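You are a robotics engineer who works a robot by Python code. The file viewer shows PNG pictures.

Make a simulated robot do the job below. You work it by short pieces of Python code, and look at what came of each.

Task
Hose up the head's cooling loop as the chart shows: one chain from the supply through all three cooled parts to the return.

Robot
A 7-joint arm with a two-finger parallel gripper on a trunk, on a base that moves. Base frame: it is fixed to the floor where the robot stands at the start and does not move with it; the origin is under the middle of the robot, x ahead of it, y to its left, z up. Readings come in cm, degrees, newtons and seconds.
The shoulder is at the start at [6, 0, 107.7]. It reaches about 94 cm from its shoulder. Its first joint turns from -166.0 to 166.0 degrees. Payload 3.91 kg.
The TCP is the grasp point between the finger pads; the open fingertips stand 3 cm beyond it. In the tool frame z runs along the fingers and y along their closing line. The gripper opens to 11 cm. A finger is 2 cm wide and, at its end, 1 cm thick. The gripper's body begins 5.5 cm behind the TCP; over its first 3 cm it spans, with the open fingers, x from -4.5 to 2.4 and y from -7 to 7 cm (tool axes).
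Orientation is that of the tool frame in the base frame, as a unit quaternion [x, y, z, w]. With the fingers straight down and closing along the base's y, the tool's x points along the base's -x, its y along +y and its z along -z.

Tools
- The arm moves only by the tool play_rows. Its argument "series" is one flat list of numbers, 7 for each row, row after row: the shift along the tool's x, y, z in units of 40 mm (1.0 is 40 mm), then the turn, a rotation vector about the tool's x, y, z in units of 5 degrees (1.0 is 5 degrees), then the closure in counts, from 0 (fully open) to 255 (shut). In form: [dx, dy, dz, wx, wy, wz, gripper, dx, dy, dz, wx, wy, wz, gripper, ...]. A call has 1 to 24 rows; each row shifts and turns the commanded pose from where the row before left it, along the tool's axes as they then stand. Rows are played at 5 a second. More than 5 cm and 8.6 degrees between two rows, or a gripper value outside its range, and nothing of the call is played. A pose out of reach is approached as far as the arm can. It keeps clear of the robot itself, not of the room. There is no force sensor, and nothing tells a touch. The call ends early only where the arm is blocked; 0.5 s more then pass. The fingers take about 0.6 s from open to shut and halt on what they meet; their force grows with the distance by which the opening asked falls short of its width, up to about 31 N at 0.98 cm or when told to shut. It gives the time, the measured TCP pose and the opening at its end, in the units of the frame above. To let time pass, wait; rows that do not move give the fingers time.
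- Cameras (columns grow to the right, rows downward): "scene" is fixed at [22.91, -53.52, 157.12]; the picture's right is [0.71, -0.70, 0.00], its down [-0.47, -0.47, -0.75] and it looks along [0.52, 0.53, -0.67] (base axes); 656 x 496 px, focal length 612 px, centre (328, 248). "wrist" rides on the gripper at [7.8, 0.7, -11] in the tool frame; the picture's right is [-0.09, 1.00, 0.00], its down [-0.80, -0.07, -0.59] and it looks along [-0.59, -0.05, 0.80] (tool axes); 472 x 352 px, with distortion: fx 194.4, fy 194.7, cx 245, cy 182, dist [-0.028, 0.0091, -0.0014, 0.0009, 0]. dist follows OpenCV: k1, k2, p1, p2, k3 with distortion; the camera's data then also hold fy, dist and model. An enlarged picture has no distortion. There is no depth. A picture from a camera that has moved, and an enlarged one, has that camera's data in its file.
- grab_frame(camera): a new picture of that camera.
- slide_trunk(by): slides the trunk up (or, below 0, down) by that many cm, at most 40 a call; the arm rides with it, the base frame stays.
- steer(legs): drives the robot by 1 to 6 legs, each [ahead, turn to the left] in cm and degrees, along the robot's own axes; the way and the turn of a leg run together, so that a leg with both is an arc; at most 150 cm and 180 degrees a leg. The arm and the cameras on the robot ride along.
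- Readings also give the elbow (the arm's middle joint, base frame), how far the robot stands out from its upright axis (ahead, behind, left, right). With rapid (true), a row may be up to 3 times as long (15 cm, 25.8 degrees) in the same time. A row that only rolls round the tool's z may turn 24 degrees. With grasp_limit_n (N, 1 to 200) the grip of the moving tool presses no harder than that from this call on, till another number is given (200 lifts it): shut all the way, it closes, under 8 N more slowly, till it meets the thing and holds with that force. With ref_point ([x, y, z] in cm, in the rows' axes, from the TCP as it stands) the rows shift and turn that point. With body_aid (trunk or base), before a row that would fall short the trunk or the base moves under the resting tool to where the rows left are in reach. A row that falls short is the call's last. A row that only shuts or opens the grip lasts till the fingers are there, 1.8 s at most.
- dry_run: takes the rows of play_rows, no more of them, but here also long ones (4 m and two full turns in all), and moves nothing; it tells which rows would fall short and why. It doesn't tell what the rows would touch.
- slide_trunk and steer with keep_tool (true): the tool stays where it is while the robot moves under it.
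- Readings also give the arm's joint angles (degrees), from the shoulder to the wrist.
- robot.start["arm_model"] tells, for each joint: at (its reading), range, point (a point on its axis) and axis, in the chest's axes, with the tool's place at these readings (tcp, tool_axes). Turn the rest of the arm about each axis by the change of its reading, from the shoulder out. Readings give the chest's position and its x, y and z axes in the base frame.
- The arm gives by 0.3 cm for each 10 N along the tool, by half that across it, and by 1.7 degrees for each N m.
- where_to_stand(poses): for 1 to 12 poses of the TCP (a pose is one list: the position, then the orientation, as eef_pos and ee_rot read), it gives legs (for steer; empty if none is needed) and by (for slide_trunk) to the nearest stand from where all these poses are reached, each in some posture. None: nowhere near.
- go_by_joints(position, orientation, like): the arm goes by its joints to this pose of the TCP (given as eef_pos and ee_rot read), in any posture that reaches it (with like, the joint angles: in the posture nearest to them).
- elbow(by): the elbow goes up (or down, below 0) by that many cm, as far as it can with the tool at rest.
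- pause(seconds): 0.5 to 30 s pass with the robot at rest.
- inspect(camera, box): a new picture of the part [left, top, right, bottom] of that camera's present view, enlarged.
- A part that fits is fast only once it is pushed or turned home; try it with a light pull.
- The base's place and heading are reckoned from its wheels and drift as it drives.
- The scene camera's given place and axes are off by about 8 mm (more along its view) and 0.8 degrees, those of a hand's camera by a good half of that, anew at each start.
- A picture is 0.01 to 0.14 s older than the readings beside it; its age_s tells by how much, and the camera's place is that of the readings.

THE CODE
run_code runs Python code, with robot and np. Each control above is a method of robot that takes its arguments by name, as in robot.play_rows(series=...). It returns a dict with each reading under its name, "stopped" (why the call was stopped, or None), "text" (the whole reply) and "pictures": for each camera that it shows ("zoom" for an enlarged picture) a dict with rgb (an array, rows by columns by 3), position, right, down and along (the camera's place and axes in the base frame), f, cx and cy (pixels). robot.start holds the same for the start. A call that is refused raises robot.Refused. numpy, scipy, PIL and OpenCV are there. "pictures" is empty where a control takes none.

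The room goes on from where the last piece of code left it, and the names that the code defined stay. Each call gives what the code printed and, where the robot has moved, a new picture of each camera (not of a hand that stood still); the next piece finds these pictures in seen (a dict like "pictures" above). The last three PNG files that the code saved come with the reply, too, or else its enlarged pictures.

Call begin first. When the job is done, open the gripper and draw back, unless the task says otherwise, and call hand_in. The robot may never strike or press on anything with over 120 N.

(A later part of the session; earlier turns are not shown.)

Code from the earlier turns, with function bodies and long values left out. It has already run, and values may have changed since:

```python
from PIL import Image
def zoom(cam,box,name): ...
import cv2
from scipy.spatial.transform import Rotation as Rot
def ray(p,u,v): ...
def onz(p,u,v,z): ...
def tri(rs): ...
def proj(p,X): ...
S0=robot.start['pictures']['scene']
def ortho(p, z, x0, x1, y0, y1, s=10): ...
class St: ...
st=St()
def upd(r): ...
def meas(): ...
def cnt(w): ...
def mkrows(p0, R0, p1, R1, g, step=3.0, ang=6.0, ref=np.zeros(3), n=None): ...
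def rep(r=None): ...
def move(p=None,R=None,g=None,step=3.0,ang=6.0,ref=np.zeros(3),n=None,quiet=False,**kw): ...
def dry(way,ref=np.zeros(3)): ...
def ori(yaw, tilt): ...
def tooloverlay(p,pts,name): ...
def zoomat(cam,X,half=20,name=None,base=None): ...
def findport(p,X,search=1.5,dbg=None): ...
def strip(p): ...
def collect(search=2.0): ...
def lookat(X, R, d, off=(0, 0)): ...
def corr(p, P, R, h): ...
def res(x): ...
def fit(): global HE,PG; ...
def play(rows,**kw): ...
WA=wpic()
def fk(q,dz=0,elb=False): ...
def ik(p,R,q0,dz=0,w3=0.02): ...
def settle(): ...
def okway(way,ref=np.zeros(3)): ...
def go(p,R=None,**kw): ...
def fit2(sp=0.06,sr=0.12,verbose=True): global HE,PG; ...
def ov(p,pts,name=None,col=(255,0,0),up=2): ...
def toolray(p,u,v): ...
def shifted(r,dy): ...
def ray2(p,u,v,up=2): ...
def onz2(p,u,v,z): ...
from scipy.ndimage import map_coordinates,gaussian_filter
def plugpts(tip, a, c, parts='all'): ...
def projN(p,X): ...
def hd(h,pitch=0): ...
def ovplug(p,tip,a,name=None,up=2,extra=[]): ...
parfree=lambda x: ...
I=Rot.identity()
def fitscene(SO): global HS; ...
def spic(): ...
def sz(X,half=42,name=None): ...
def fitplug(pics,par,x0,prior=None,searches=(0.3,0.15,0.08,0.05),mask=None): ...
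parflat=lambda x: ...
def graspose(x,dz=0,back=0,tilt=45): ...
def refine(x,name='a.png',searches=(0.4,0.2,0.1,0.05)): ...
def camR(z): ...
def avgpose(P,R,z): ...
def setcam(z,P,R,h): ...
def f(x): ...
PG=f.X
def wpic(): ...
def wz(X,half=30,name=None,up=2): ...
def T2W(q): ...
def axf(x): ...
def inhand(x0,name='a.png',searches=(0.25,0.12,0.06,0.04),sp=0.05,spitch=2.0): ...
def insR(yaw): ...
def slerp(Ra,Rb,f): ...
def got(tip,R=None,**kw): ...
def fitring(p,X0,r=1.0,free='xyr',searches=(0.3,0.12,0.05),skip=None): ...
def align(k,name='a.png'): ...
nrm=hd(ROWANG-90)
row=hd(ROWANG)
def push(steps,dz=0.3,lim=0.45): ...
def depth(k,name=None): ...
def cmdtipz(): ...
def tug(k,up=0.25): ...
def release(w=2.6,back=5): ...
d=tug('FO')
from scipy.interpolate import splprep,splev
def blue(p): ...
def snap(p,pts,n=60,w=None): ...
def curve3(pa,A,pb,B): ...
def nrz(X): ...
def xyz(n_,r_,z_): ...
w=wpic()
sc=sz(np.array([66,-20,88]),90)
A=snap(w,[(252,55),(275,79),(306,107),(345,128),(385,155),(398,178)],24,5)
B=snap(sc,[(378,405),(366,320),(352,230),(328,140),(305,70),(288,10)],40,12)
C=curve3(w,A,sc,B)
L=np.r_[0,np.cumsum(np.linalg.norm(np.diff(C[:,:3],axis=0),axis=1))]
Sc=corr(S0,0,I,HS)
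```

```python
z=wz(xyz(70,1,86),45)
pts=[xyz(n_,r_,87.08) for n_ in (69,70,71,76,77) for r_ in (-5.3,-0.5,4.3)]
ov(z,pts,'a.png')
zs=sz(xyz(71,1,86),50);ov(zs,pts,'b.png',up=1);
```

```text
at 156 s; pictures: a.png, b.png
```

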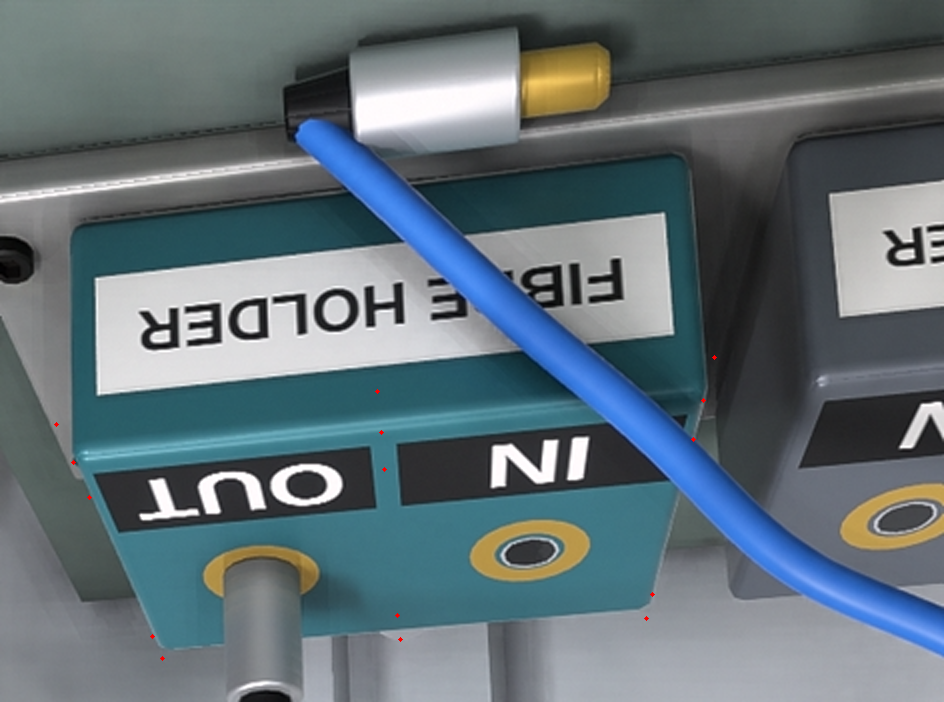

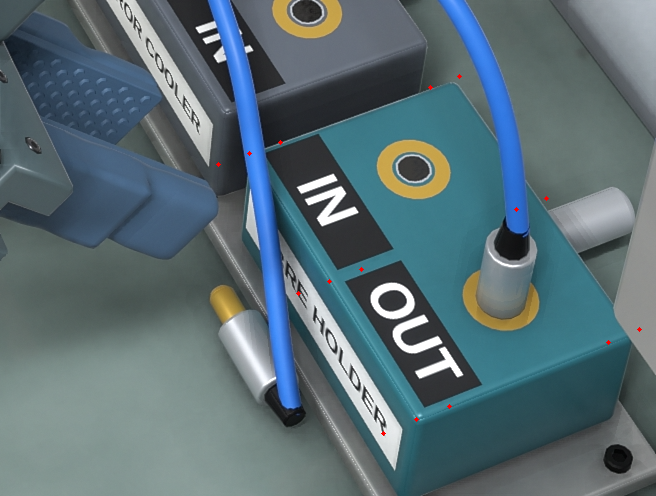

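```python
def boxpts(x0,x1,y0,y1,z0,z1,d=0.5):
    g=[np.linspace(a,b,max(2,int(np.ceil((b-a)/d))+1)) for a,b in((x0,x1),(y0,y1),(z0,z1))]
    return np.stack(np.meshgrid(*g,indexing='ij'),-1).reshape(-1,3)
def hand(w):
    h=w/2;parts={}
    parts['fing']=np.vstack([boxpts(-1,1,h,h+.95,.6,2.8),boxpts(-1,1,-h-.95,-h,.6,2.8),boxpts(-1.1,1.1,h,h+1.4,-5.5,.6,0.8),boxpts(-1.1,1.1,-h-1.4,-h,-5.5,.6,0.8)])
    parts['body']=np.vstack([boxpts(-2.4,2.4,-6,6,-12,-5.5,1.2),boxpts(-4.5,-2.4,-2.5,2.5,-12,-6.5,1.2),boxpts(-4,4,-4,4,-16,-12,2),boxpts(-5.5,5.5,-5.5,5.5,-26,-16,3)])
    parts['cam']=np.vstack([boxpts(6.6,11,-1.1,2.5,-14,-9.8,1.2),boxpts(3,8,0,1.4,-13,-11.5,1)])
    return parts
BOX={'bench':(40,84,-9.2,200,70,82.2),'plate':(68.6,78,-7.3,38.8,80,82.9),'cab':(52,100,-80,-13.5,0,95.5),'cab2':(58,100,-80,-17,95,135),'wall':(83,90,-50,60,0,200),'pillar':(76,100,59,72,0,200),
 'lens':(62,64.7,12,14.7,82,84.2),'teal':(55.5,63.3,21.6,29.6,82,84),'tealtop':(57.5,61.3,23.6,27.4,82,86.6),'puck':(56.3,60.6,40.6,44.9,82,84.2),'tray':(67.8,78.8,45.5,57.4,82,84.8),'mount':(54.4,65.8,60,71,82,83.3),'mounttop':(56.5,63.5,62,69,82,88)}
for a,b in [('FO','FI'),('MI','MO'),('SU','RE'),('LO','LI')]:
    c=nrz((PG[a]+PG[b])/2)[1];BOX['blk'+a]=(69.8,76.6,c-4.8,c+4.8,82,87.08)
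def addplug(k):
    c=nrz(PG[k]);BOX['plug'+k]=(c[0]-.7,c[0]+.7,c[1]-.7,c[1]+.7,87,91)
addplug('FO')
def clear(p,R,w=2.5,hoses=None,top=4):
    out={}
    for nm,pts in hand(w).items():
        W_=p+R.apply(pts);Q=nrz(W_)
        for k,b in BOX.items():
            lo=np.array(b[0::2]);hi=np.array(b[1::2]);d=np.maximum(lo-Q,Q-hi)
            sd=np.linalg.norm(np.maximum(d,0),axis=1)+np.minimum(d.max(1),0);out[nm+'-'+k]=sd.min()
        if hoses is not None:
            for k,H in hoses.items(): out[nm+'-'+k]=np.linalg.norm(W_[:,None]-H[None,:,:3],axis=2).min()-0.3
    return [(k,round(float(v),2)) for k,v in sorted(out.items(),key=lambda kv:kv[1])[:top]]
A1=snap(w,[(243,128),(248,150),(258,166),(296,184),(340,188),(380,192),(396,184)],20,4)
B1=snap(sc,[(503,310),(497,250),(470,185),(420,130),(360,75),(320,30),(292,2)],40,12)
C1=curve3(w,A1,sc,B1);print(nrz(C1).T)
def frame(zt,h):
    # tool z along zt, the direction h (toward the plug) in the tool's +x half-plane
    zt=np.array(zt,float);zt/=np.linalg.norm(zt);xt=h-zt*(h@zt);xt/=np.linalg.norm(xt)
    return Rot.from_matrix(np.array([xt,np.cross(zt,xt),zt]).T)
for i in (8,9,10):
    h=C[i-1,:3]-C[i+1,:3];h/=np.linalg.norm(h)
    for zt in [(0.55,-0.45,-0.7),(0.7,-0.45,-0.55),(0.8,-0.4,-0.45),(0.7,-0.2,-0.7)]:
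        R=frame(xyz(*zt),h);p=C[i,:3]-R.apply([0,0,1.9])
        print(i,zt,round(np.degrees(np.arccos(R.inv().apply(h)[2]))),clear(p,R,2.0,dict(h1=C1,h2=C[i+4:])))
```

```text
[[74.48 74.09 73.95 73.9  73.77 73.53 73.24 72.86 72.45 72.16 71.86 71.6  71.33 71.08 70.71 70.48 70.32 70.01 69.58 69.77]
 [-2.84 -2.84 -2.46 -1.87 -1.15 -0.3   0.7   1.81  2.88  4.    5.05  6.06  7.05  8.03  8.83  9.73 10.63 11.38 12.03 12.84]
 [89.49 90.99 92.42 93.69 94.84 95.85 96.62 97.24 97.74 97.91 98.04 98.12 98.21 98.38 98.92 99.18 99.23 99.28 99.13 98.48]]
8 (0.55, -0.45, -0.7) 40 [('fing-blkMI', 0.05), ('fing-blkFO', 0.27), ('fing-h2', 1.18), ('body-h1', 1.55)]
8 (0.7, -0.45, -0.55) 50 [('fing-blkFO', 0.07), ('fing-blkMI', 0.28), ('fing-h2', 1.47), ('body-h2', 2.97)]
8 (0.8, -0.4, -0.45) 59 [('fing-blkFO', 0.01), ('fing-blkMI', 0.29), ('fing-h2', 1.75), ('body-lens', 2.91)]
8 (0.7, -0.2, -0.7) 55 [('fing-blkMI', 0.07), ('fing-blkFO', 0.3), ('fing-h2', 1.83), ('body-h1', 3.11)]
9 (0.55, -0.45, -0.7) 42 [('fing-blkMI', 0.41), ('fing-blkFO', 1.02), ('body-h1', 1.13), ('fing-h2', 1.34)]
9 (0.7, -0.45, -0.55) 51 [('fing-blkMI', 0.41), ('fing-blkFO', 0.77), ('fing-h2', 1.57), ('body-h1', 2.94)]
9 (0.8, -0.4, -0.45) 59 [('fing-blkMI', 0.4), ('fing-blkFO', 0.76), ('fing-h2', 1.83), ('body-lens', 3.35)]
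9 (0.7, -0.2, -0.7) 58 [('fing-blkMI', 0.52), ('fing-blkFO', 0.89), ('fing-h2', 1.94), ('body-h1', 2.7)]
10 (0.55, -0.45, -0.7) 49 [('body-h1', 0.44), ('fing-blkMI', 0.87), ('body-h2', 0.87), ('fing-h2', 1.51)]
10 (0.7, -0.45, -0.55) 56 [('fing-blkMI', 0.69), ('fing-blkFO', 1.46), ('fing-h2', 1.77), ('body-h1', 2.06)]
10 (0.8, -0.4, -0.45) 63 [('fing-blkMI', 0.58), ('fing-blkFO', 1.43), ('fing-h2', 1.99), ('body-h1', 3.44)]
10 (0.7, -0.2, -0.7) 65 [('fing-blkMI', 0.89), ('fing-blkFO', 1.57), ('fing-h2', 2.07), ('body-h1', 2.28)]
at 156 s; pictures: none, as the robot has not moved
```

```python
i=9;h=C[i-1,:3]-C[i+1,:3];h/=np.linalg.norm(h)
Rg=frame(xyz(0.65,-0.45,-0.6),h);pg=C[i,:3]-Rg.apply([0,0,1.9])
print(clear(pg,Rg,2.0,dict(h1=C1,h2=C[i+4:])))
go(pg-Rg.apply([0,0,7]),Rg,g=cnt(2.0),step=2,ang=5)
go(pg-Rg.apply([0,0,2.5]),Rg,step=1.5);settle()
z=wz(C[i,:3],45);ov(z,list(C[:,:3])+[T2W([0,0,1.9+d]) for d in (0,1,2,2.5)],'a.png');
print(st.Re.inv().apply(C[i,:3]-st.Pe))
```

```text
[('fing-blkMI', 0.41), ('fing-blkFO', 0.83), ('fing-h2', 1.49), ('body-h1', 2.3)]
t 159.1 p [ 63.01 -14.6   94.63] err [-0.08 -0.02 -0.2 ] rerr [-0.04 -0.22  0.09] open 2.02 q [-21.2, -9.0, -27.1, 108.6, -49.0, 42.0, -5.2] elb [20.57, 10.88, 109.9] stop None
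t 160.2 p [ 65.01 -17.5   91.92] err [-0.1   0.04 -0.19] rerr [-0.08 -0.07  0.15] open 2.02 q [-19.3, -3.2, -30.8, 107.7, -46.5, 34.6, -7.0] elb [24.59, 11.22, 109.78] stop None
[-0.15 -0.02  4.37]
at 161 s; pictures: scene, wrist, a.png
```

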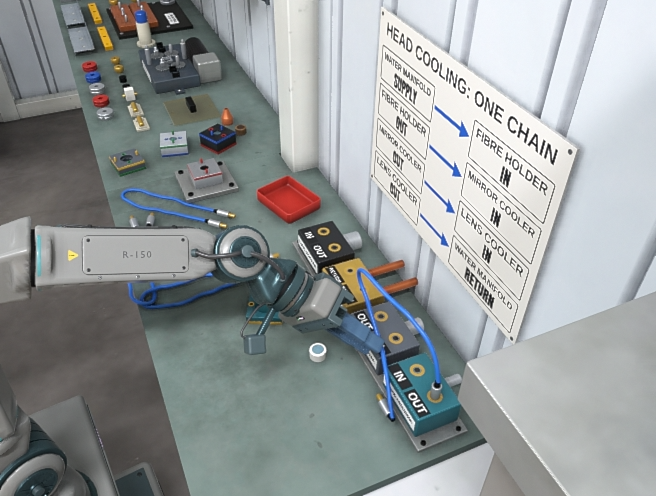

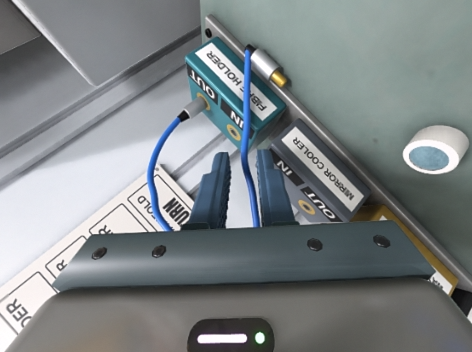

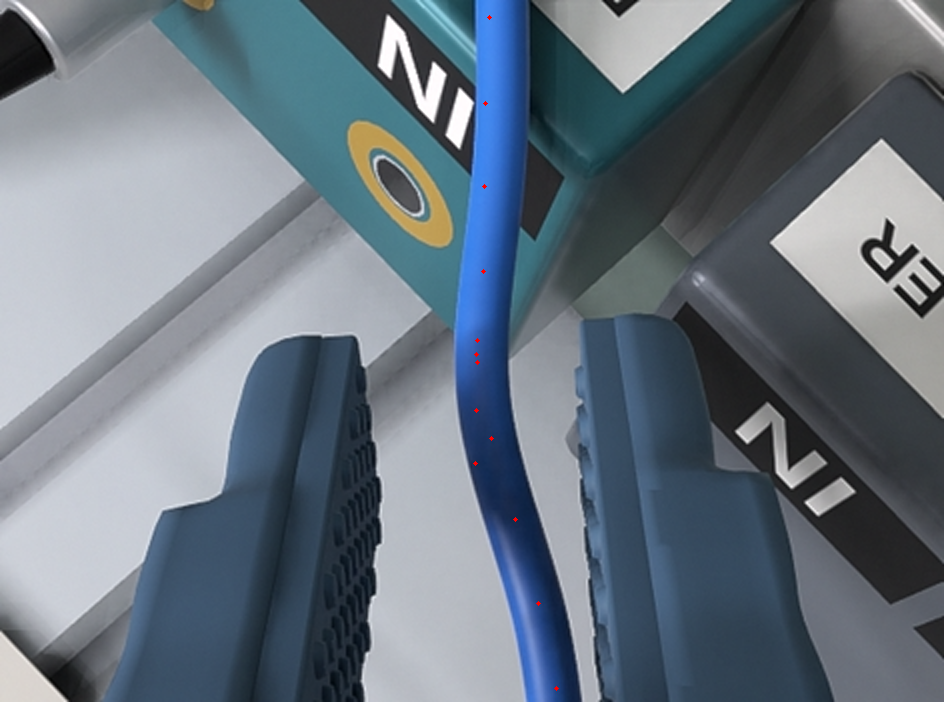

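```python
move(pg+[0,0,0.12],Rg,step=1.0)
move(g=255,grasp_limit_n=14)
GP=np.array([0,0,1.9])
go(xyz(68,6,94),slerp(Rg,ori(-21,38),0.4),ref=GP,step=1.2,ang=4)
go(xyz(68,8,102.5),ori(-21,38),ref=GP,step=1.2,ang=4)
robot.pause(seconds=1.5);settle()
sz(xyz(70,7,95),80,'a.png');
```

```text
t 161.7 p [ 66.25 -19.03  90.65] err [ 0.02  0.15 -0.07] rerr [-0.07 -0.18  0.19] open 2.02 q [-17.9, 0.3, -32.3, 106.8, -44.1, 30.8, -8.7] elb [26.6, 10.93, 109.47] stop None
t 162.6 p [ 66.26 -19.02  90.63] err [ 0.03  0.16 -0.09] rerr [-0.07 -0.18  0.19] open 0.55 q [-17.9, 0.3, -32.3, 106.8, -44.1, 30.8, -8.7] elb [26.6, 10.93, 109.47] stop None
t 164.0 p [ 64.71 -17.96  95.55] err [-0.   -0.11  0.18] rerr [-0.23  0.01  0.14] open 0.56 q [-16.8, -2.3, -34.0, 97.5, -16.3, 42.5, -21.7] elb [24.78, 10.7, 109.72] stop None
t 166.0 p [ 65.16 -16.6  103.89] err [-0.09 -0.09 -0.11] rerr [-0.11  0.05  0.12] open 0.56 q [-11.0, 3.4, -38.7, 75.9, 16.1, 65.9, -22.6] elb [28.19, 10.35, 109.64] stop None
at 168 s; pictures: scene, wrist, a.png
```

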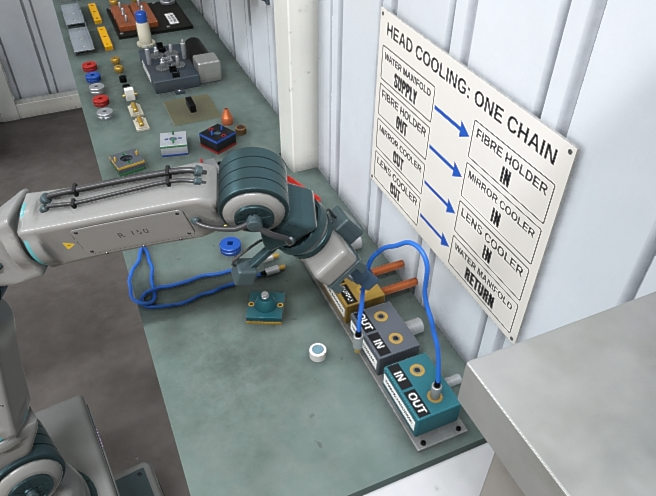

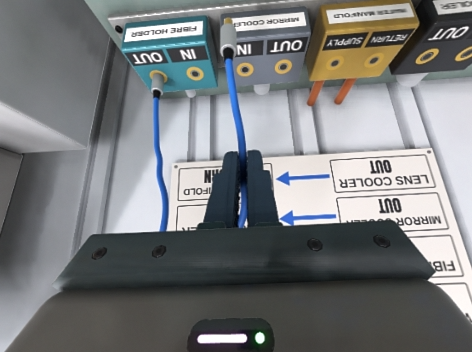

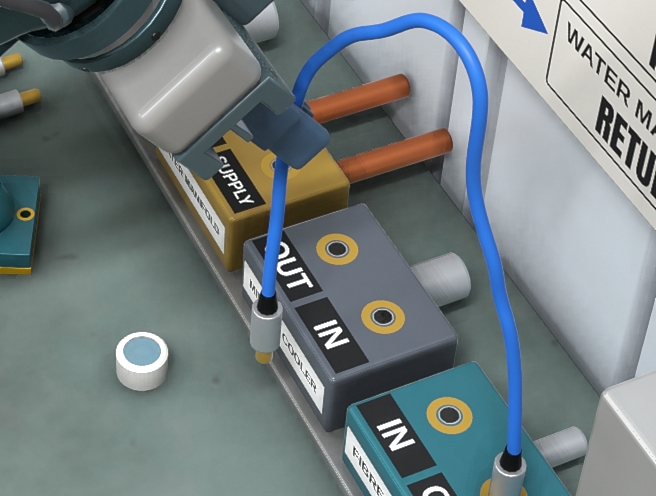

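```python
def parhang(x):
    a=np.array([0,0,-1.])+nrm*np.tan(np.radians(x[3]))+row*np.tan(np.radians(x[4]));return x[:3],a/np.linalg.norm(a)
def hang(x0,k=None,searches=(0.5,0.25,0.12,0.06),name='a.png'):
    settle();x0=np.array(x0,float);c=x0[:3]+[0,0,1.2]
    zw=wz(c,32);zs=sz(c,42)
    x,e=fitplug([zw,zs],parhang,x0,searches=searches)
    a=ovplug(zw,*parhang(x),up=1.4);b=ovplug(zs,*parhang(x),up=1)
    H=min(a.shape[0],b.shape[0]);Image.fromarray(np.hstack([a[:H],b[:H]])).save(name)
    out='tip nrz %s lean %s e %.3f'%(nrz(x[:3]),x[3:],e)
    if k:
        out+=' rel %s'%nrz(x[:3]-PG[k])
        if np.linalg.norm(x[:3]-PG[k])<3: out+=' ringw %s'%nrz(fitring(zw,PG[k],1.05,'xy')[0][:3]-PG[k])
    print(out);return x
w=wpic();sc=sz(xyz(70,7,95),80)
t0,e=tri([ray(w,228,19),ray(sc,263,360)]);print(nrz(t0),e)
xh=hang(np.r_[t0,0,0],'MI')
d=PG['MI']+[0,0,1.2]-xh[:3]
go(st.p+d,step=0.8);robot.pause(seconds=1.0)
xh=hang(np.r_[xh[:3]+d,0,0],'MI',searches=(0.8,0.4,0.2,0.1,0.05),name='b.png')
```

```text
[66.94  7.07 88.68] [0.07, 0.07]
tip nrz [66.96  7.03 88.68] lean [-1.25  0.6 ] e 0.014 rel [-7.11 -1.27  1.6 ]
t 171.0 p [ 72.2  -17.9  103.65] err [-0.14 -0.02  0.05] rerr [-0.15  0.05  0.23] open 0.56 q [-8.4, 16.3, -41.7, 63.0, 26.0, 69.2, -24.0] elb [36.19, 8.86, 107.27] stop None
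tip nrz [73.92  8.44 88.22] lean [-0.83  0.37] e 0.006 rel [-0.14  0.13  1.14] ringw [-0.08 -0.11  0.  ]
at 173 s; pictures: scene, wrist, a.png, b.png
```

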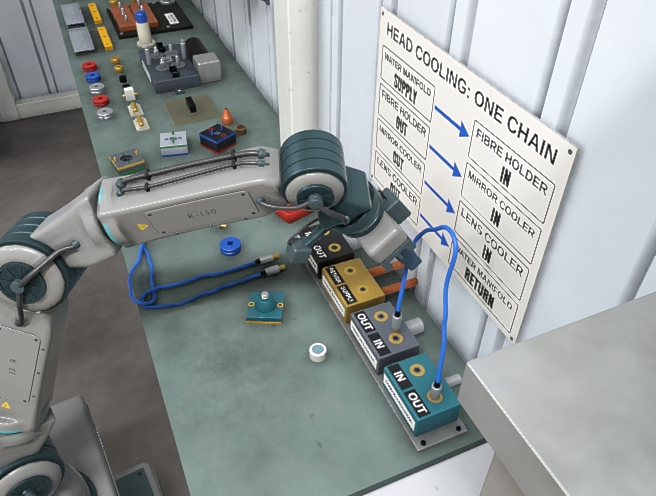

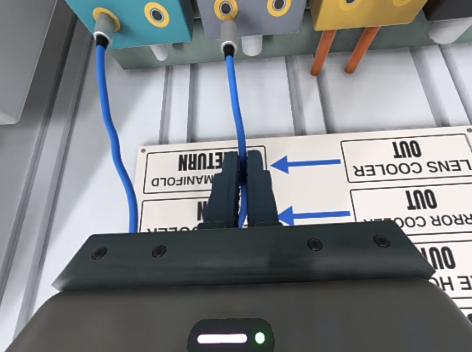

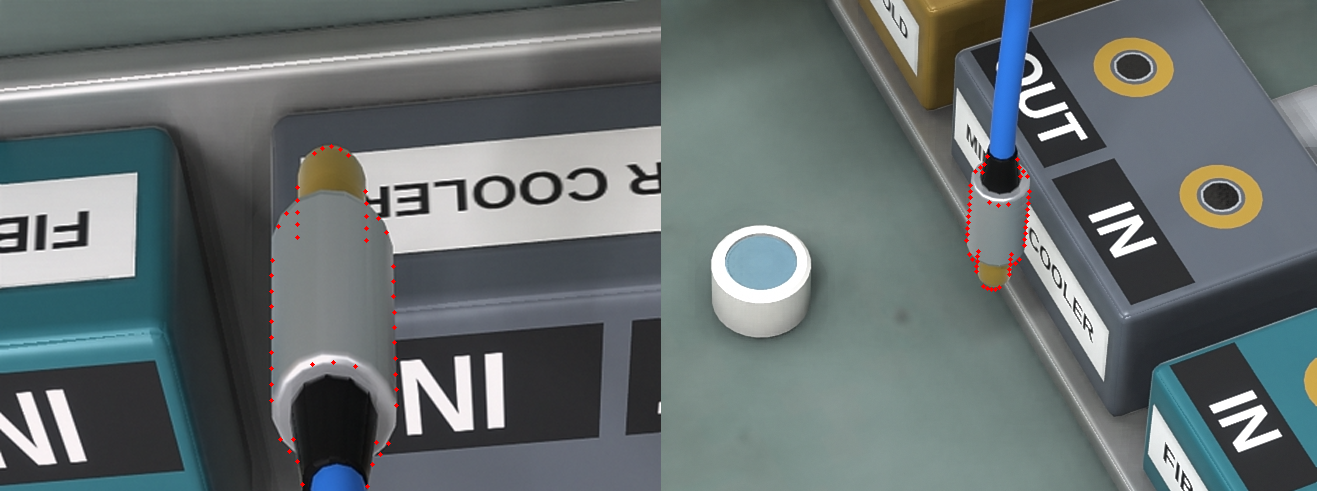

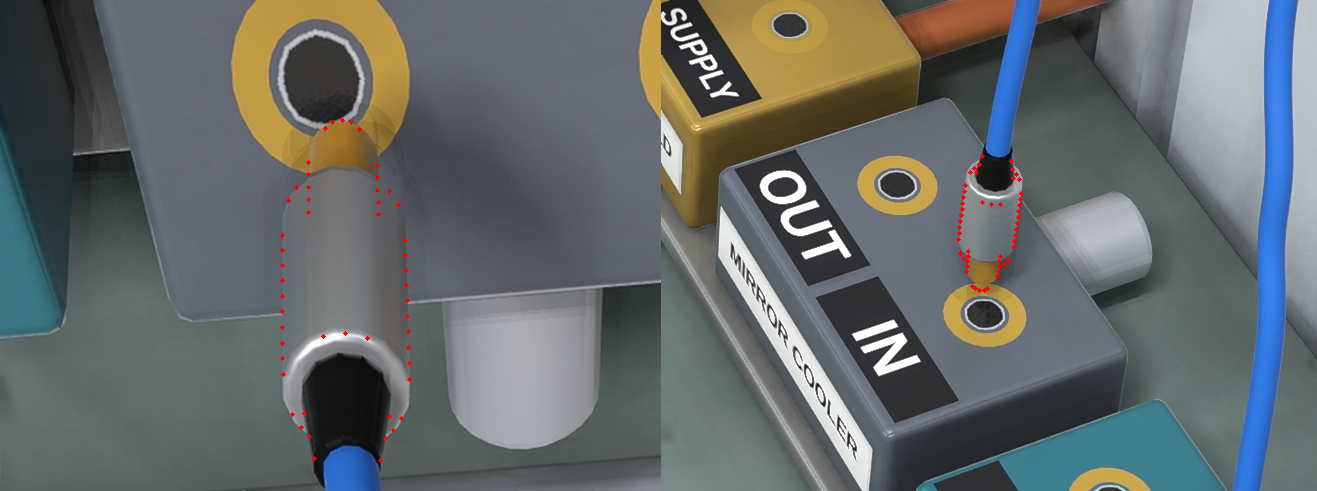

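```python
def hang(x0,k=None,searches=(0.5,0.25,0.12,0.06),name='a.png'):
    settle();x0=np.array(x0,float);c=x0[:3]+[0,0,0.8]
    zw=wz(c,34);zs=sz(c,42);off=None
    if k and np.linalg.norm(x0[:3]-PG[k])<2.5:
        xr,er=fitring(zw,PG[k],1.05,'xy');off=xr[:3]-PG[k]
        if er<0.02 and np.linalg.norm(off)<0.4: zw['position']=zw['position']-off
    x,e=fitplug([zw,zs],parhang,x0,searches=searches)
    a=ovplug(zw,*parhang(x),up=1.4);b=ovplug(zs,*parhang(x),up=1)
    H=min(a.shape[0],b.shape[0]);Image.fromarray(np.hstack([a[:H],b[:H]])).save(name)
    print('tip nrz',nrz(x[:3]),'lean',x[3:],'e %.3f'%e,'rel',nrz(x[:3]-PG[k]) if k else '','ring off',off);return x
xh=hang(xh,'MI',(0.25,0.12,0.06))
d=PG['MI']+[0,0,0.4]-xh[:3]
move(st.p+d,step=0.5);robot.pause(seconds=1.0)
xh=hang(np.r_[xh[:3]+d,0,0],'MI',(0.25,0.12,0.06))
d=PG['MI']-xh[:3];d[2]=0
if np.linalg.norm(d)>0.07:
    move(st.p+d);robot.pause(seconds=1.0);xh=hang(np.r_[xh[:3]+d,0,0],'MI',(0.25,0.12,0.06))
move(st.p+[0,0,-1.0],step=0.2)
xh=hang(np.r_[PG['MI']+[0,0,-0.55],0,0],'MI',(0.4,0.2,0.1,0.05),'b.png')
```

```text
tip nrz [73.99  8.55 88.26] lean [-0.86  0.39] e 0.009 rel [-0.08  0.24  1.18] ring off [-0.11 -0.08  0.  ]
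t 173.8 p [ 72.28 -18.2  102.93] err [-0.05 -0.07  0.11] rerr [-0.15  0.05  0.23] open 0.56 q [-8.4, 16.2, -41.5, 64.5, 26.0, 67.9, -24.6] elb [36.07, 8.57, 107.23] stop None
tip nrz [73.98  8.28 87.52] lean [-1.28  0.56] e 0.009 rel [-0.08 -0.03  0.44] ring off [-0.06  0.06  0.  ]
t 175.8 p [ 72.4  -18.15 102.8 ] err [-0.01 -0.01 -0.02] rerr [-0.26  0.07  0.19] open 0.56 q [-8.5, 16.2, -41.5, 64.4, 26.0, 67.9, -24.4] elb [36.07, 8.57, 107.23] stop None
tip nrz [74.06  8.38 87.49] lean [-1.05  0.52] e 0.008 rel [-0.01  0.07  0.41] ring off [-0.03 -0.03  0.  ]
t 178.5 p [ 72.42 -18.09 101.82] err [0.01 0.05 0.  ] rerr [-0.35 -0.02  0.41] open 0.56 q [-9.0, 15.7, -41.3, 66.7, 25.6, 66.0, -24.8] elb [35.86, 8.87, 107.66] stop None
tip nrz [74.08  8.39 86.7 ] lean [1.64 6.43] e 0.007 rel [ 0.01  0.09 -0.38] ring off [-0.06 -0.08  0.  ]
at 179 s; pictures: scene, wrist, a.png, b.png
```

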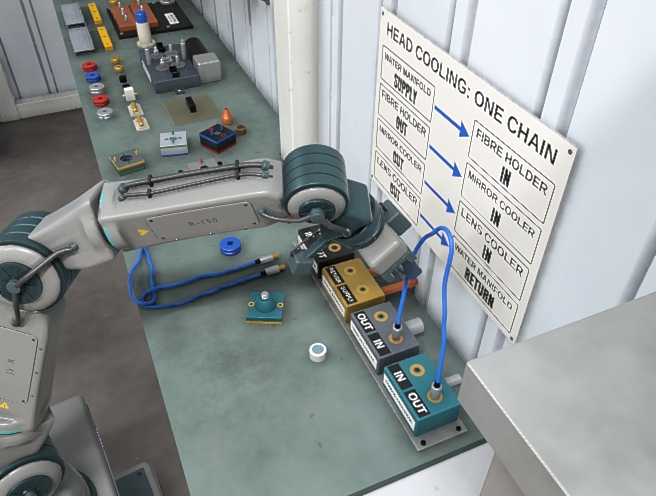

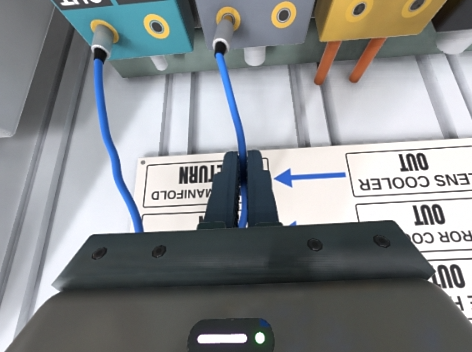

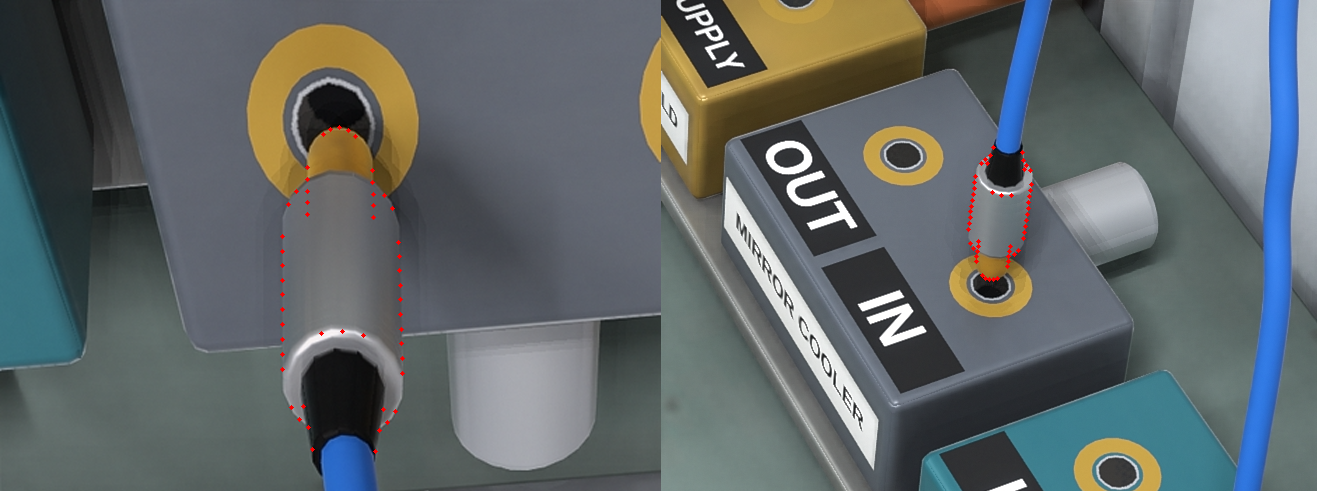

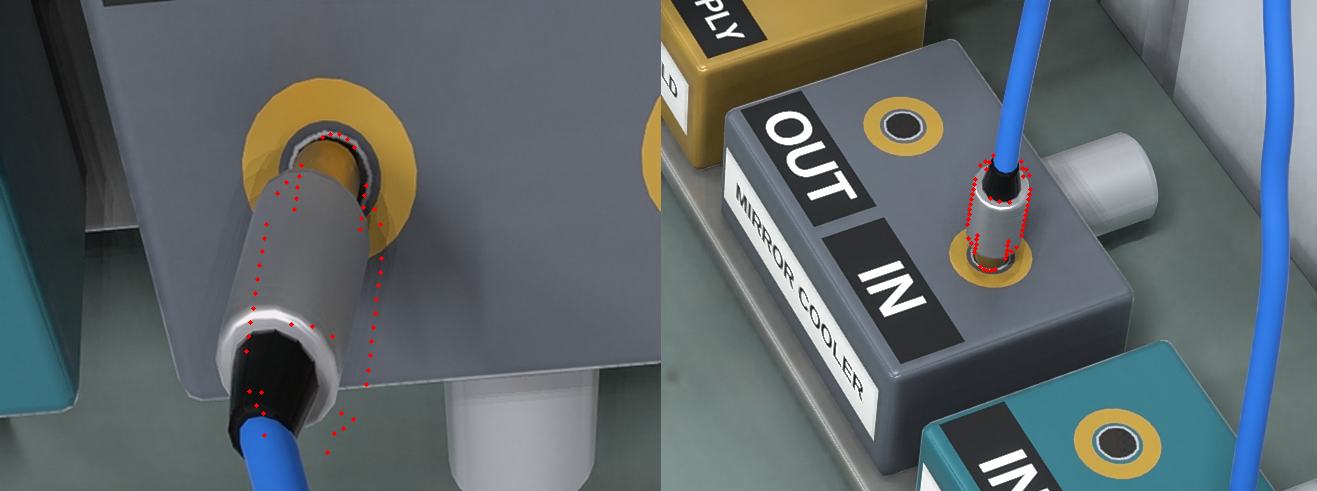

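```python
xh=hang(np.r_[PG['MI']+row*0.1+[0,0,-0.45],0,12],'MI',(0.4,0.2,0.1,0.05),'a.png')
move(st.p-row*0.8,step=0.3)
xh=hang(xh,'MI',(0.4,0.2,0.1,0.05),'b.png')
```

```text
tip nrz [74.03  8.31 86.81] lean [4.61 9.47] e 0.009 rel [-0.04  0.   -0.26] ring off [-0.06 -0.07  0.  ]
t 180.6 p [ 72.17 -19.06 101.74] err [ 0.04 -0.18 -0.08] rerr [-0.17 -0.05  0.23] open 0.56 q [-7.5, 16.1, -41.2, 66.3, 26.6, 66.5, -26.0] elb [35.86, 8.63, 107.64] stop None
tip nrz [73.87  8.2  86.91] lean [ 4.47 11.32] e 0.014 rel [-0.2  -0.1  -0.16] ring off [ 0.03 -0.07  0.  ]
at 181 s; pictures: scene, wrist, a.png, b.png
```

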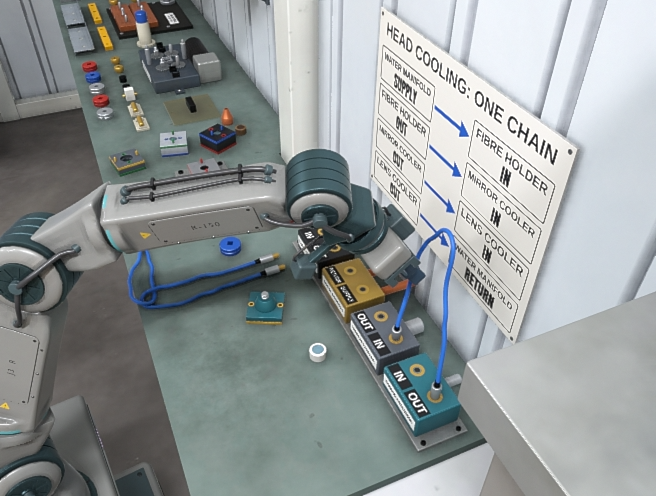

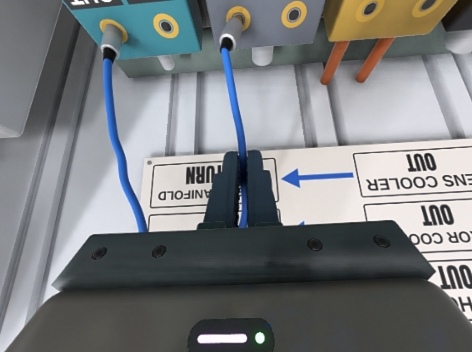

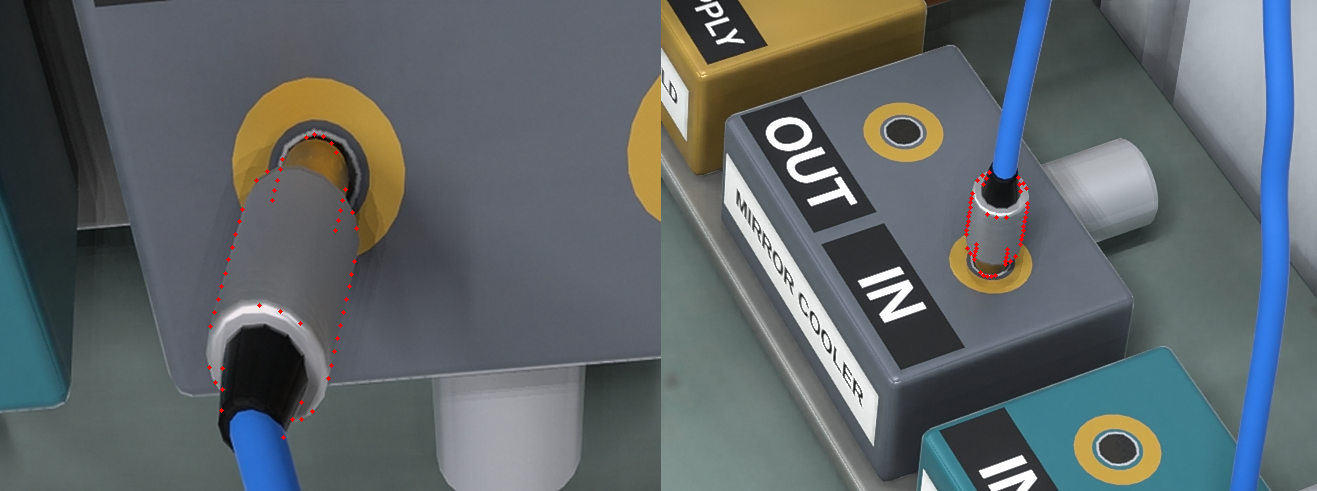

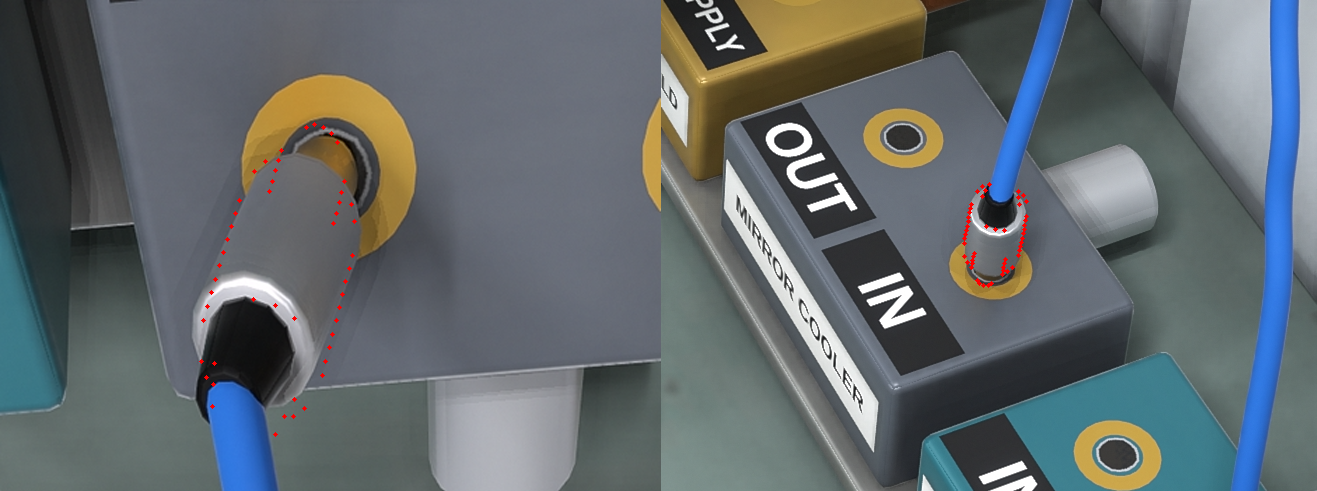

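```python
def findjoint(p,X,rad=1.2):
    # end of the blue hose where it meets the black sleeve, near X
    m=blue(p);u=proj(p,X);sc=p['f']/np.linalg.norm(X-p['position'])
    g=p['rgb'].astype(float).max(2);dark=(g<55)&~m
    yy,xx=np.mgrid[:m.shape[0],:m.shape[1]];near=np.hypot(xx-u[0],yy-u[1])<rad*sc
    dark=cv2.morphologyEx((dark&near).astype(np.uint8),cv2.MORPH_OPEN,np.ones((3,3)))
    e=(cv2.dilate(dark,np.ones((7,7)))>0)&m&near
    pts=np.c_[xx[e],yy[e]].astype(np.float32)
    (cx,cy),r=cv2.minEnclosingCircle(pts);return np.array([cx,cy])
def joint(k,X,name='a.png'):
    settle();c=PG[k]+[0,0,1.8];zw=wz(c,36);zs=sz(c,42)
    xr,er=fitring(zw,PG[k],1.05,'xy');off=xr[:3]-PG[k]
    if er<0.02 and np.linalg.norm(off)<0.4: zw['position']=zw['position']-off
    J,e=tri([ray(zw,*findjoint(zw,X)),ray(zs,*findjoint(zs,X))])
    a=ov(zw,[J],up=1.4);b=ov(zs,[J],up=1);H=min(a.shape[0],b.shape[0]);Image.fromarray(np.hstack([a[:H],b[:H]])).save(name)
    d=nrz(J-PG[k]);print('joint rel',d,'depth',round(4.7-np.linalg.norm(d),2),e);return J
J=joint('MI',PG['MI']+xyz(-0.6,-1.2,4.2))
move(st.p+row*0.8+[0,0,0.3],step=0.3)
J=joint('MI',PG['MI']+xyz(-0.2,-0.4,4.4),'b.png')
```

```text
joint rel [-0.68 -1.08  4.29] depth 0.23 [0.03, 0.03]
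t 182.5 p [ 72.37 -18.09 102.08] err [-0.04  0.05 -0.04] rerr [-0.3  -0.18  0.18] open 0.56 q [-8.7, 15.7, -41.2, 66.2, 25.5, 66.5, -24.7] elb [35.76, 9.09, 107.59] stop None
joint rel [-0.11 -0.08  4.5 ] depth 0.2 [0.01, 0.01]
at 183 s; pictures: scene, wrist, a.png, b.png
```

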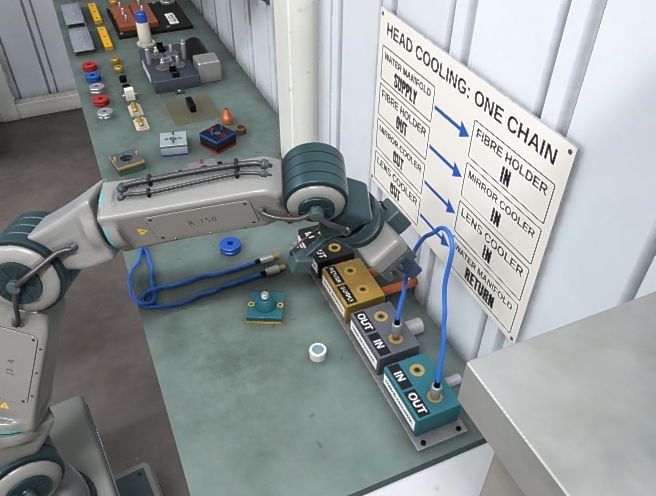

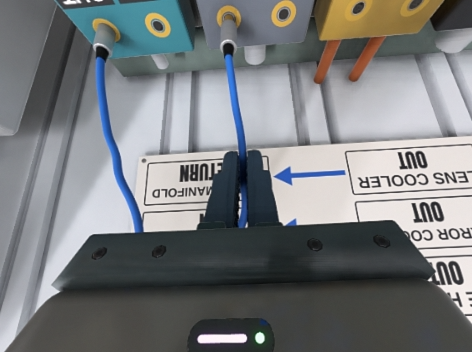

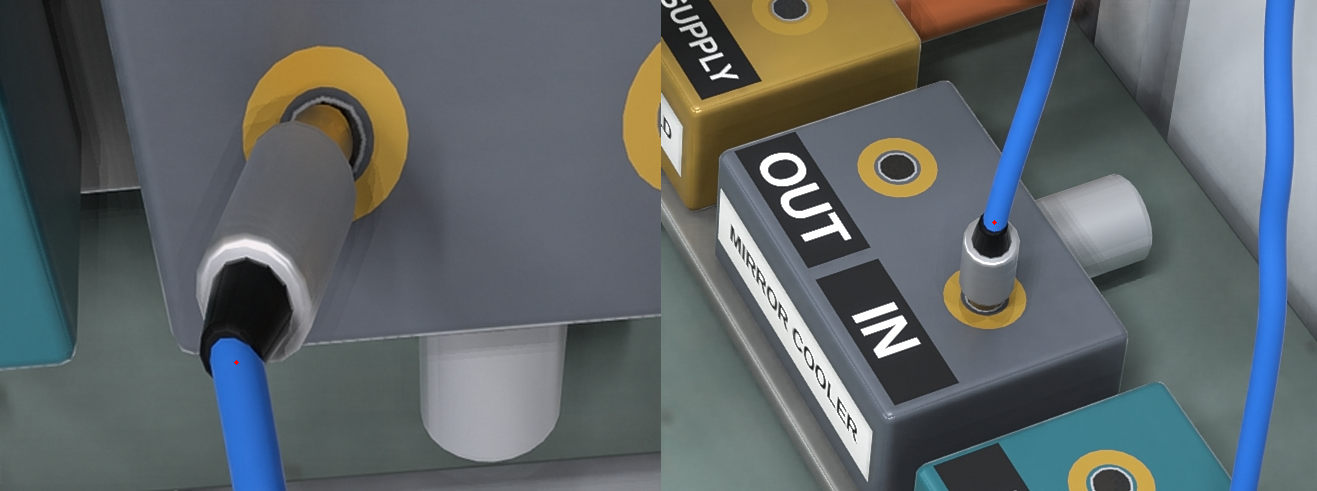

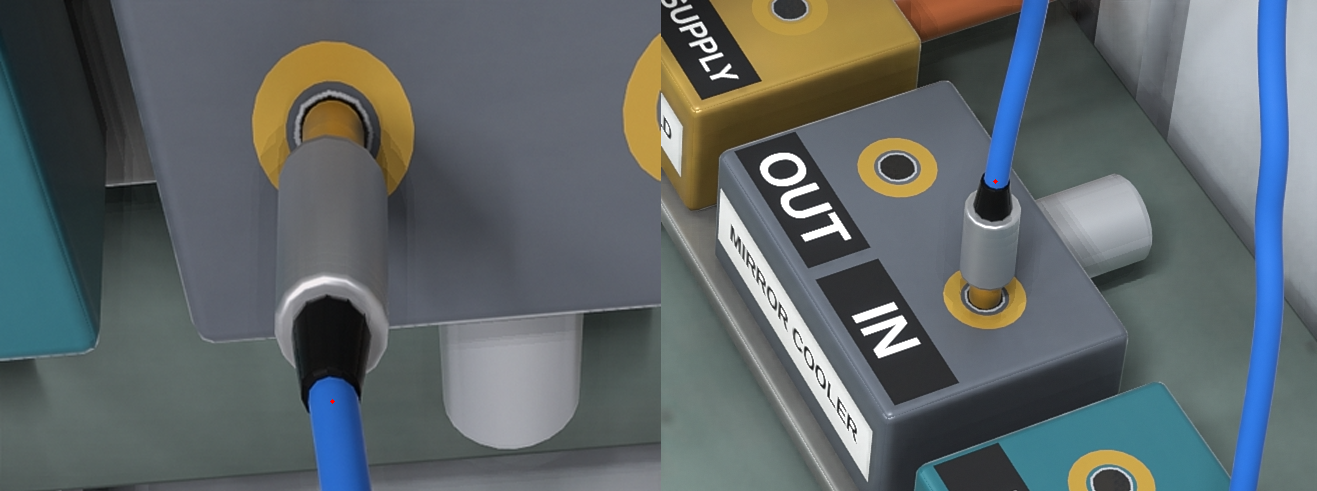

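```python
move(st.p+[0,0,2.0],step=0.7)
go(xyz(63.5,4.5,102),ref=GP,step=1.0);robot.pause(seconds=0.6)
go(xyz(63.5,4.5,96.2),ref=GP,step=1.0)
go(xyz(60.5,4.5,93.5),ref=GP,step=0.5)
go(xyz(59.5,4.5,91.8),ref=GP,step=0.5);settle()
sz(xyz(60,4,87),60,'a.png');wz(xyz(60,4,84),50,'b.png');
```

```text
t 184.0 p [ 72.32 -18.06 104.17] err [-0.09  0.08  0.05] rerr [-0.17 -0.05  0.23] open 0.56 q [-7.2, 16.9, -41.0, 61.2, 26.2, 70.4, -23.8] elb [36.34, 8.64, 107.42] stop None
t 187.1 p [ 59.75 -18.11 103.6 ] err [-0.04  0.06  0.1 ] rerr [-0.17 -0.05  0.23] open 0.56 q [-10.6, -2.7, -40.7, 81.8, 14.2, 65.4, -26.4] elb [24.09, 10.37, 109.44] stop None
t 189.3 p [ 59.7  -18.07  97.84] err [-0.09  0.1   0.14] rerr [-0.33 -0.13  0.31] open 0.56 q [-10.7, -5.0, -39.4, 93.3, 13.2, 55.6, -27.5] elb [22.13, 10.52, 109.91] stop None
t 191.5 p [ 56.86 -17.08  94.99] err [-0.13  0.01 -0.01] rerr [-0.33 -0.13  0.31] open 0.56 q [-9.9, -10.8, -37.4, 102.4, 9.2, 50.9, -26.5] elb [18.66, 10.69, 109.58] stop None
t 192.5 p [ 56.08 -16.78  93.14] err [ 0.02 -0.05 -0.16] rerr [-0.33 -0.13  0.31] open 0.56 q [-9.5, -12.3, -37.0, 106.3, 8.6, 48.2, -26.8] elb [17.93, 11.25, 109.29] stop None
at 193 s; pictures: scene, wrist, a.png, b.png
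```

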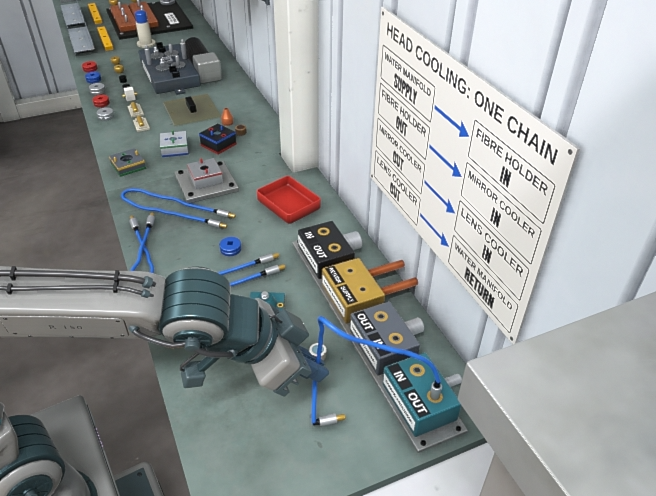

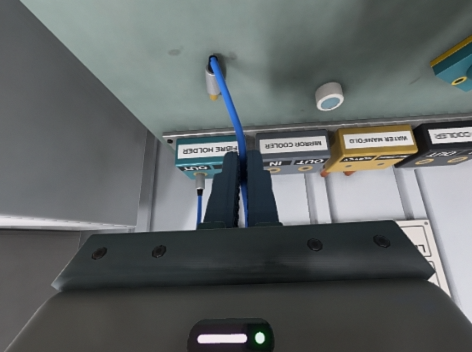

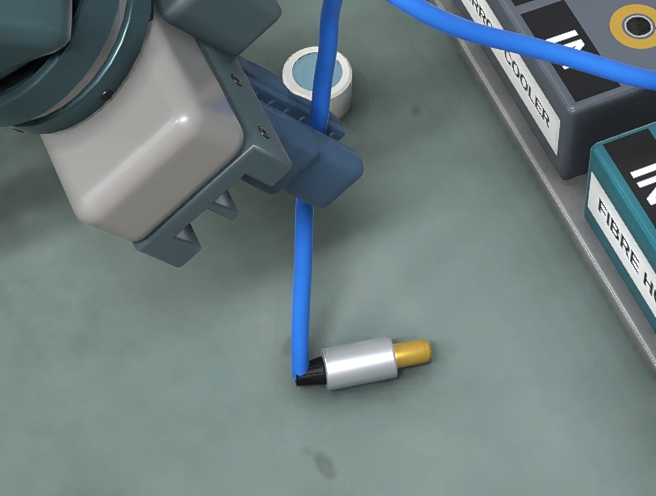

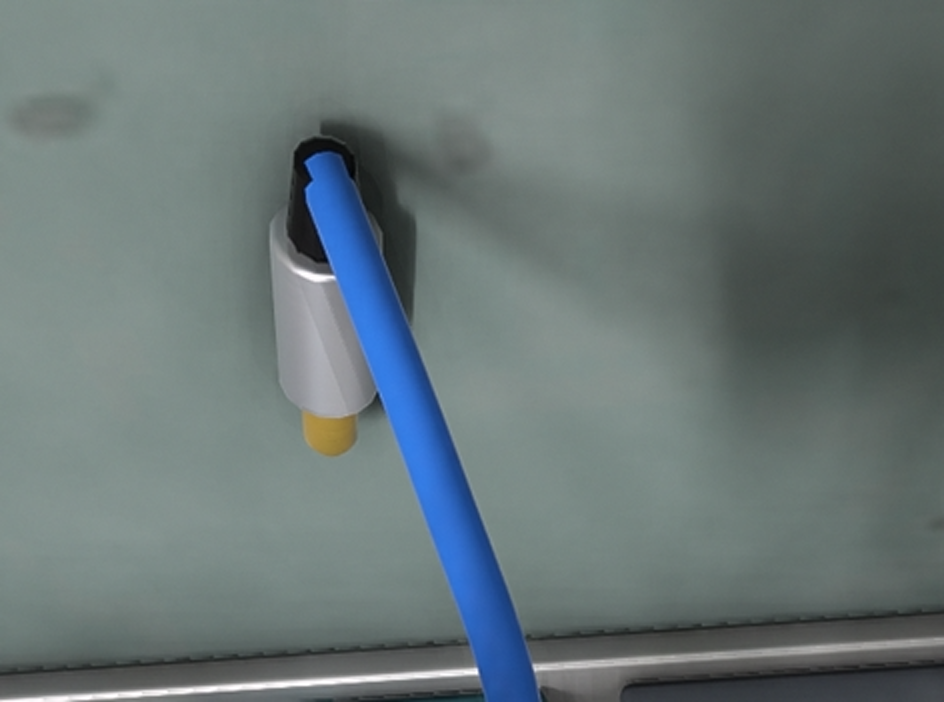

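```python
zw=wz(xyz(60,4,84),50);zs=sz(xyz(60,4,87),60)
J,e=tri([ray2(zw,324,163),ray(zs,300,376)]);print(nrz(J),e)
Rs=Rot.from_rotvec(nrm*np.radians(12))*ori(-21,47)
print('hose dir before',nrz(J-T2W(GP)))
Jn=nrz(J)
go(xyz(Jn[0]+0.6,Jn[1]+0.5,92.2),Rs,ref=GP,step=0.6,ang=2.5)
move(g=255,grasp_limit_n=1.5)
go(st.p+[0,0,-2.0],step=0.3);settle()
sz(xyz(59,3,87),50,'a.png');wz(xyz(58,3,85),55,'b.png');
```

```text
[58.22  2.45 82.77] [0.03, 0.03]
hose dir before [-1.33 -2.01 -8.98]
t 194.6 p [ 54.5  -18.24  93.55] err [-0.07 -0.13  0.08] rerr [-0.32  0.01 -0.13] open 0.56 q [-17.6, -16.9, -49.9, 110.0, 22.8, 44.0, -35.2] elb [14.73, 9.51, 108.76] stop None
t 195.3 p [ 54.55 -18.18  93.51] err [-0.02 -0.07  0.04] rerr [-0.32  0.01 -0.13] open 0.59 q [-17.7, -16.8, -50.0, 109.9, 22.9, 44.1, -35.2] elb [14.53, 9.01, 108.74] stop None
t 197.1 p [ 54.52 -18.06  91.54] err [-0.05  0.05  0.07] rerr [-0.43  0.03 -0.17] open 0.6 q [-18.6, -16.9, -51.2, 112.8, 24.1, 41.3, -37.3] elb [14.63, 9.38, 108.94] stop None
at 198 s; pictures: scene, wrist, a.png, b.png
```

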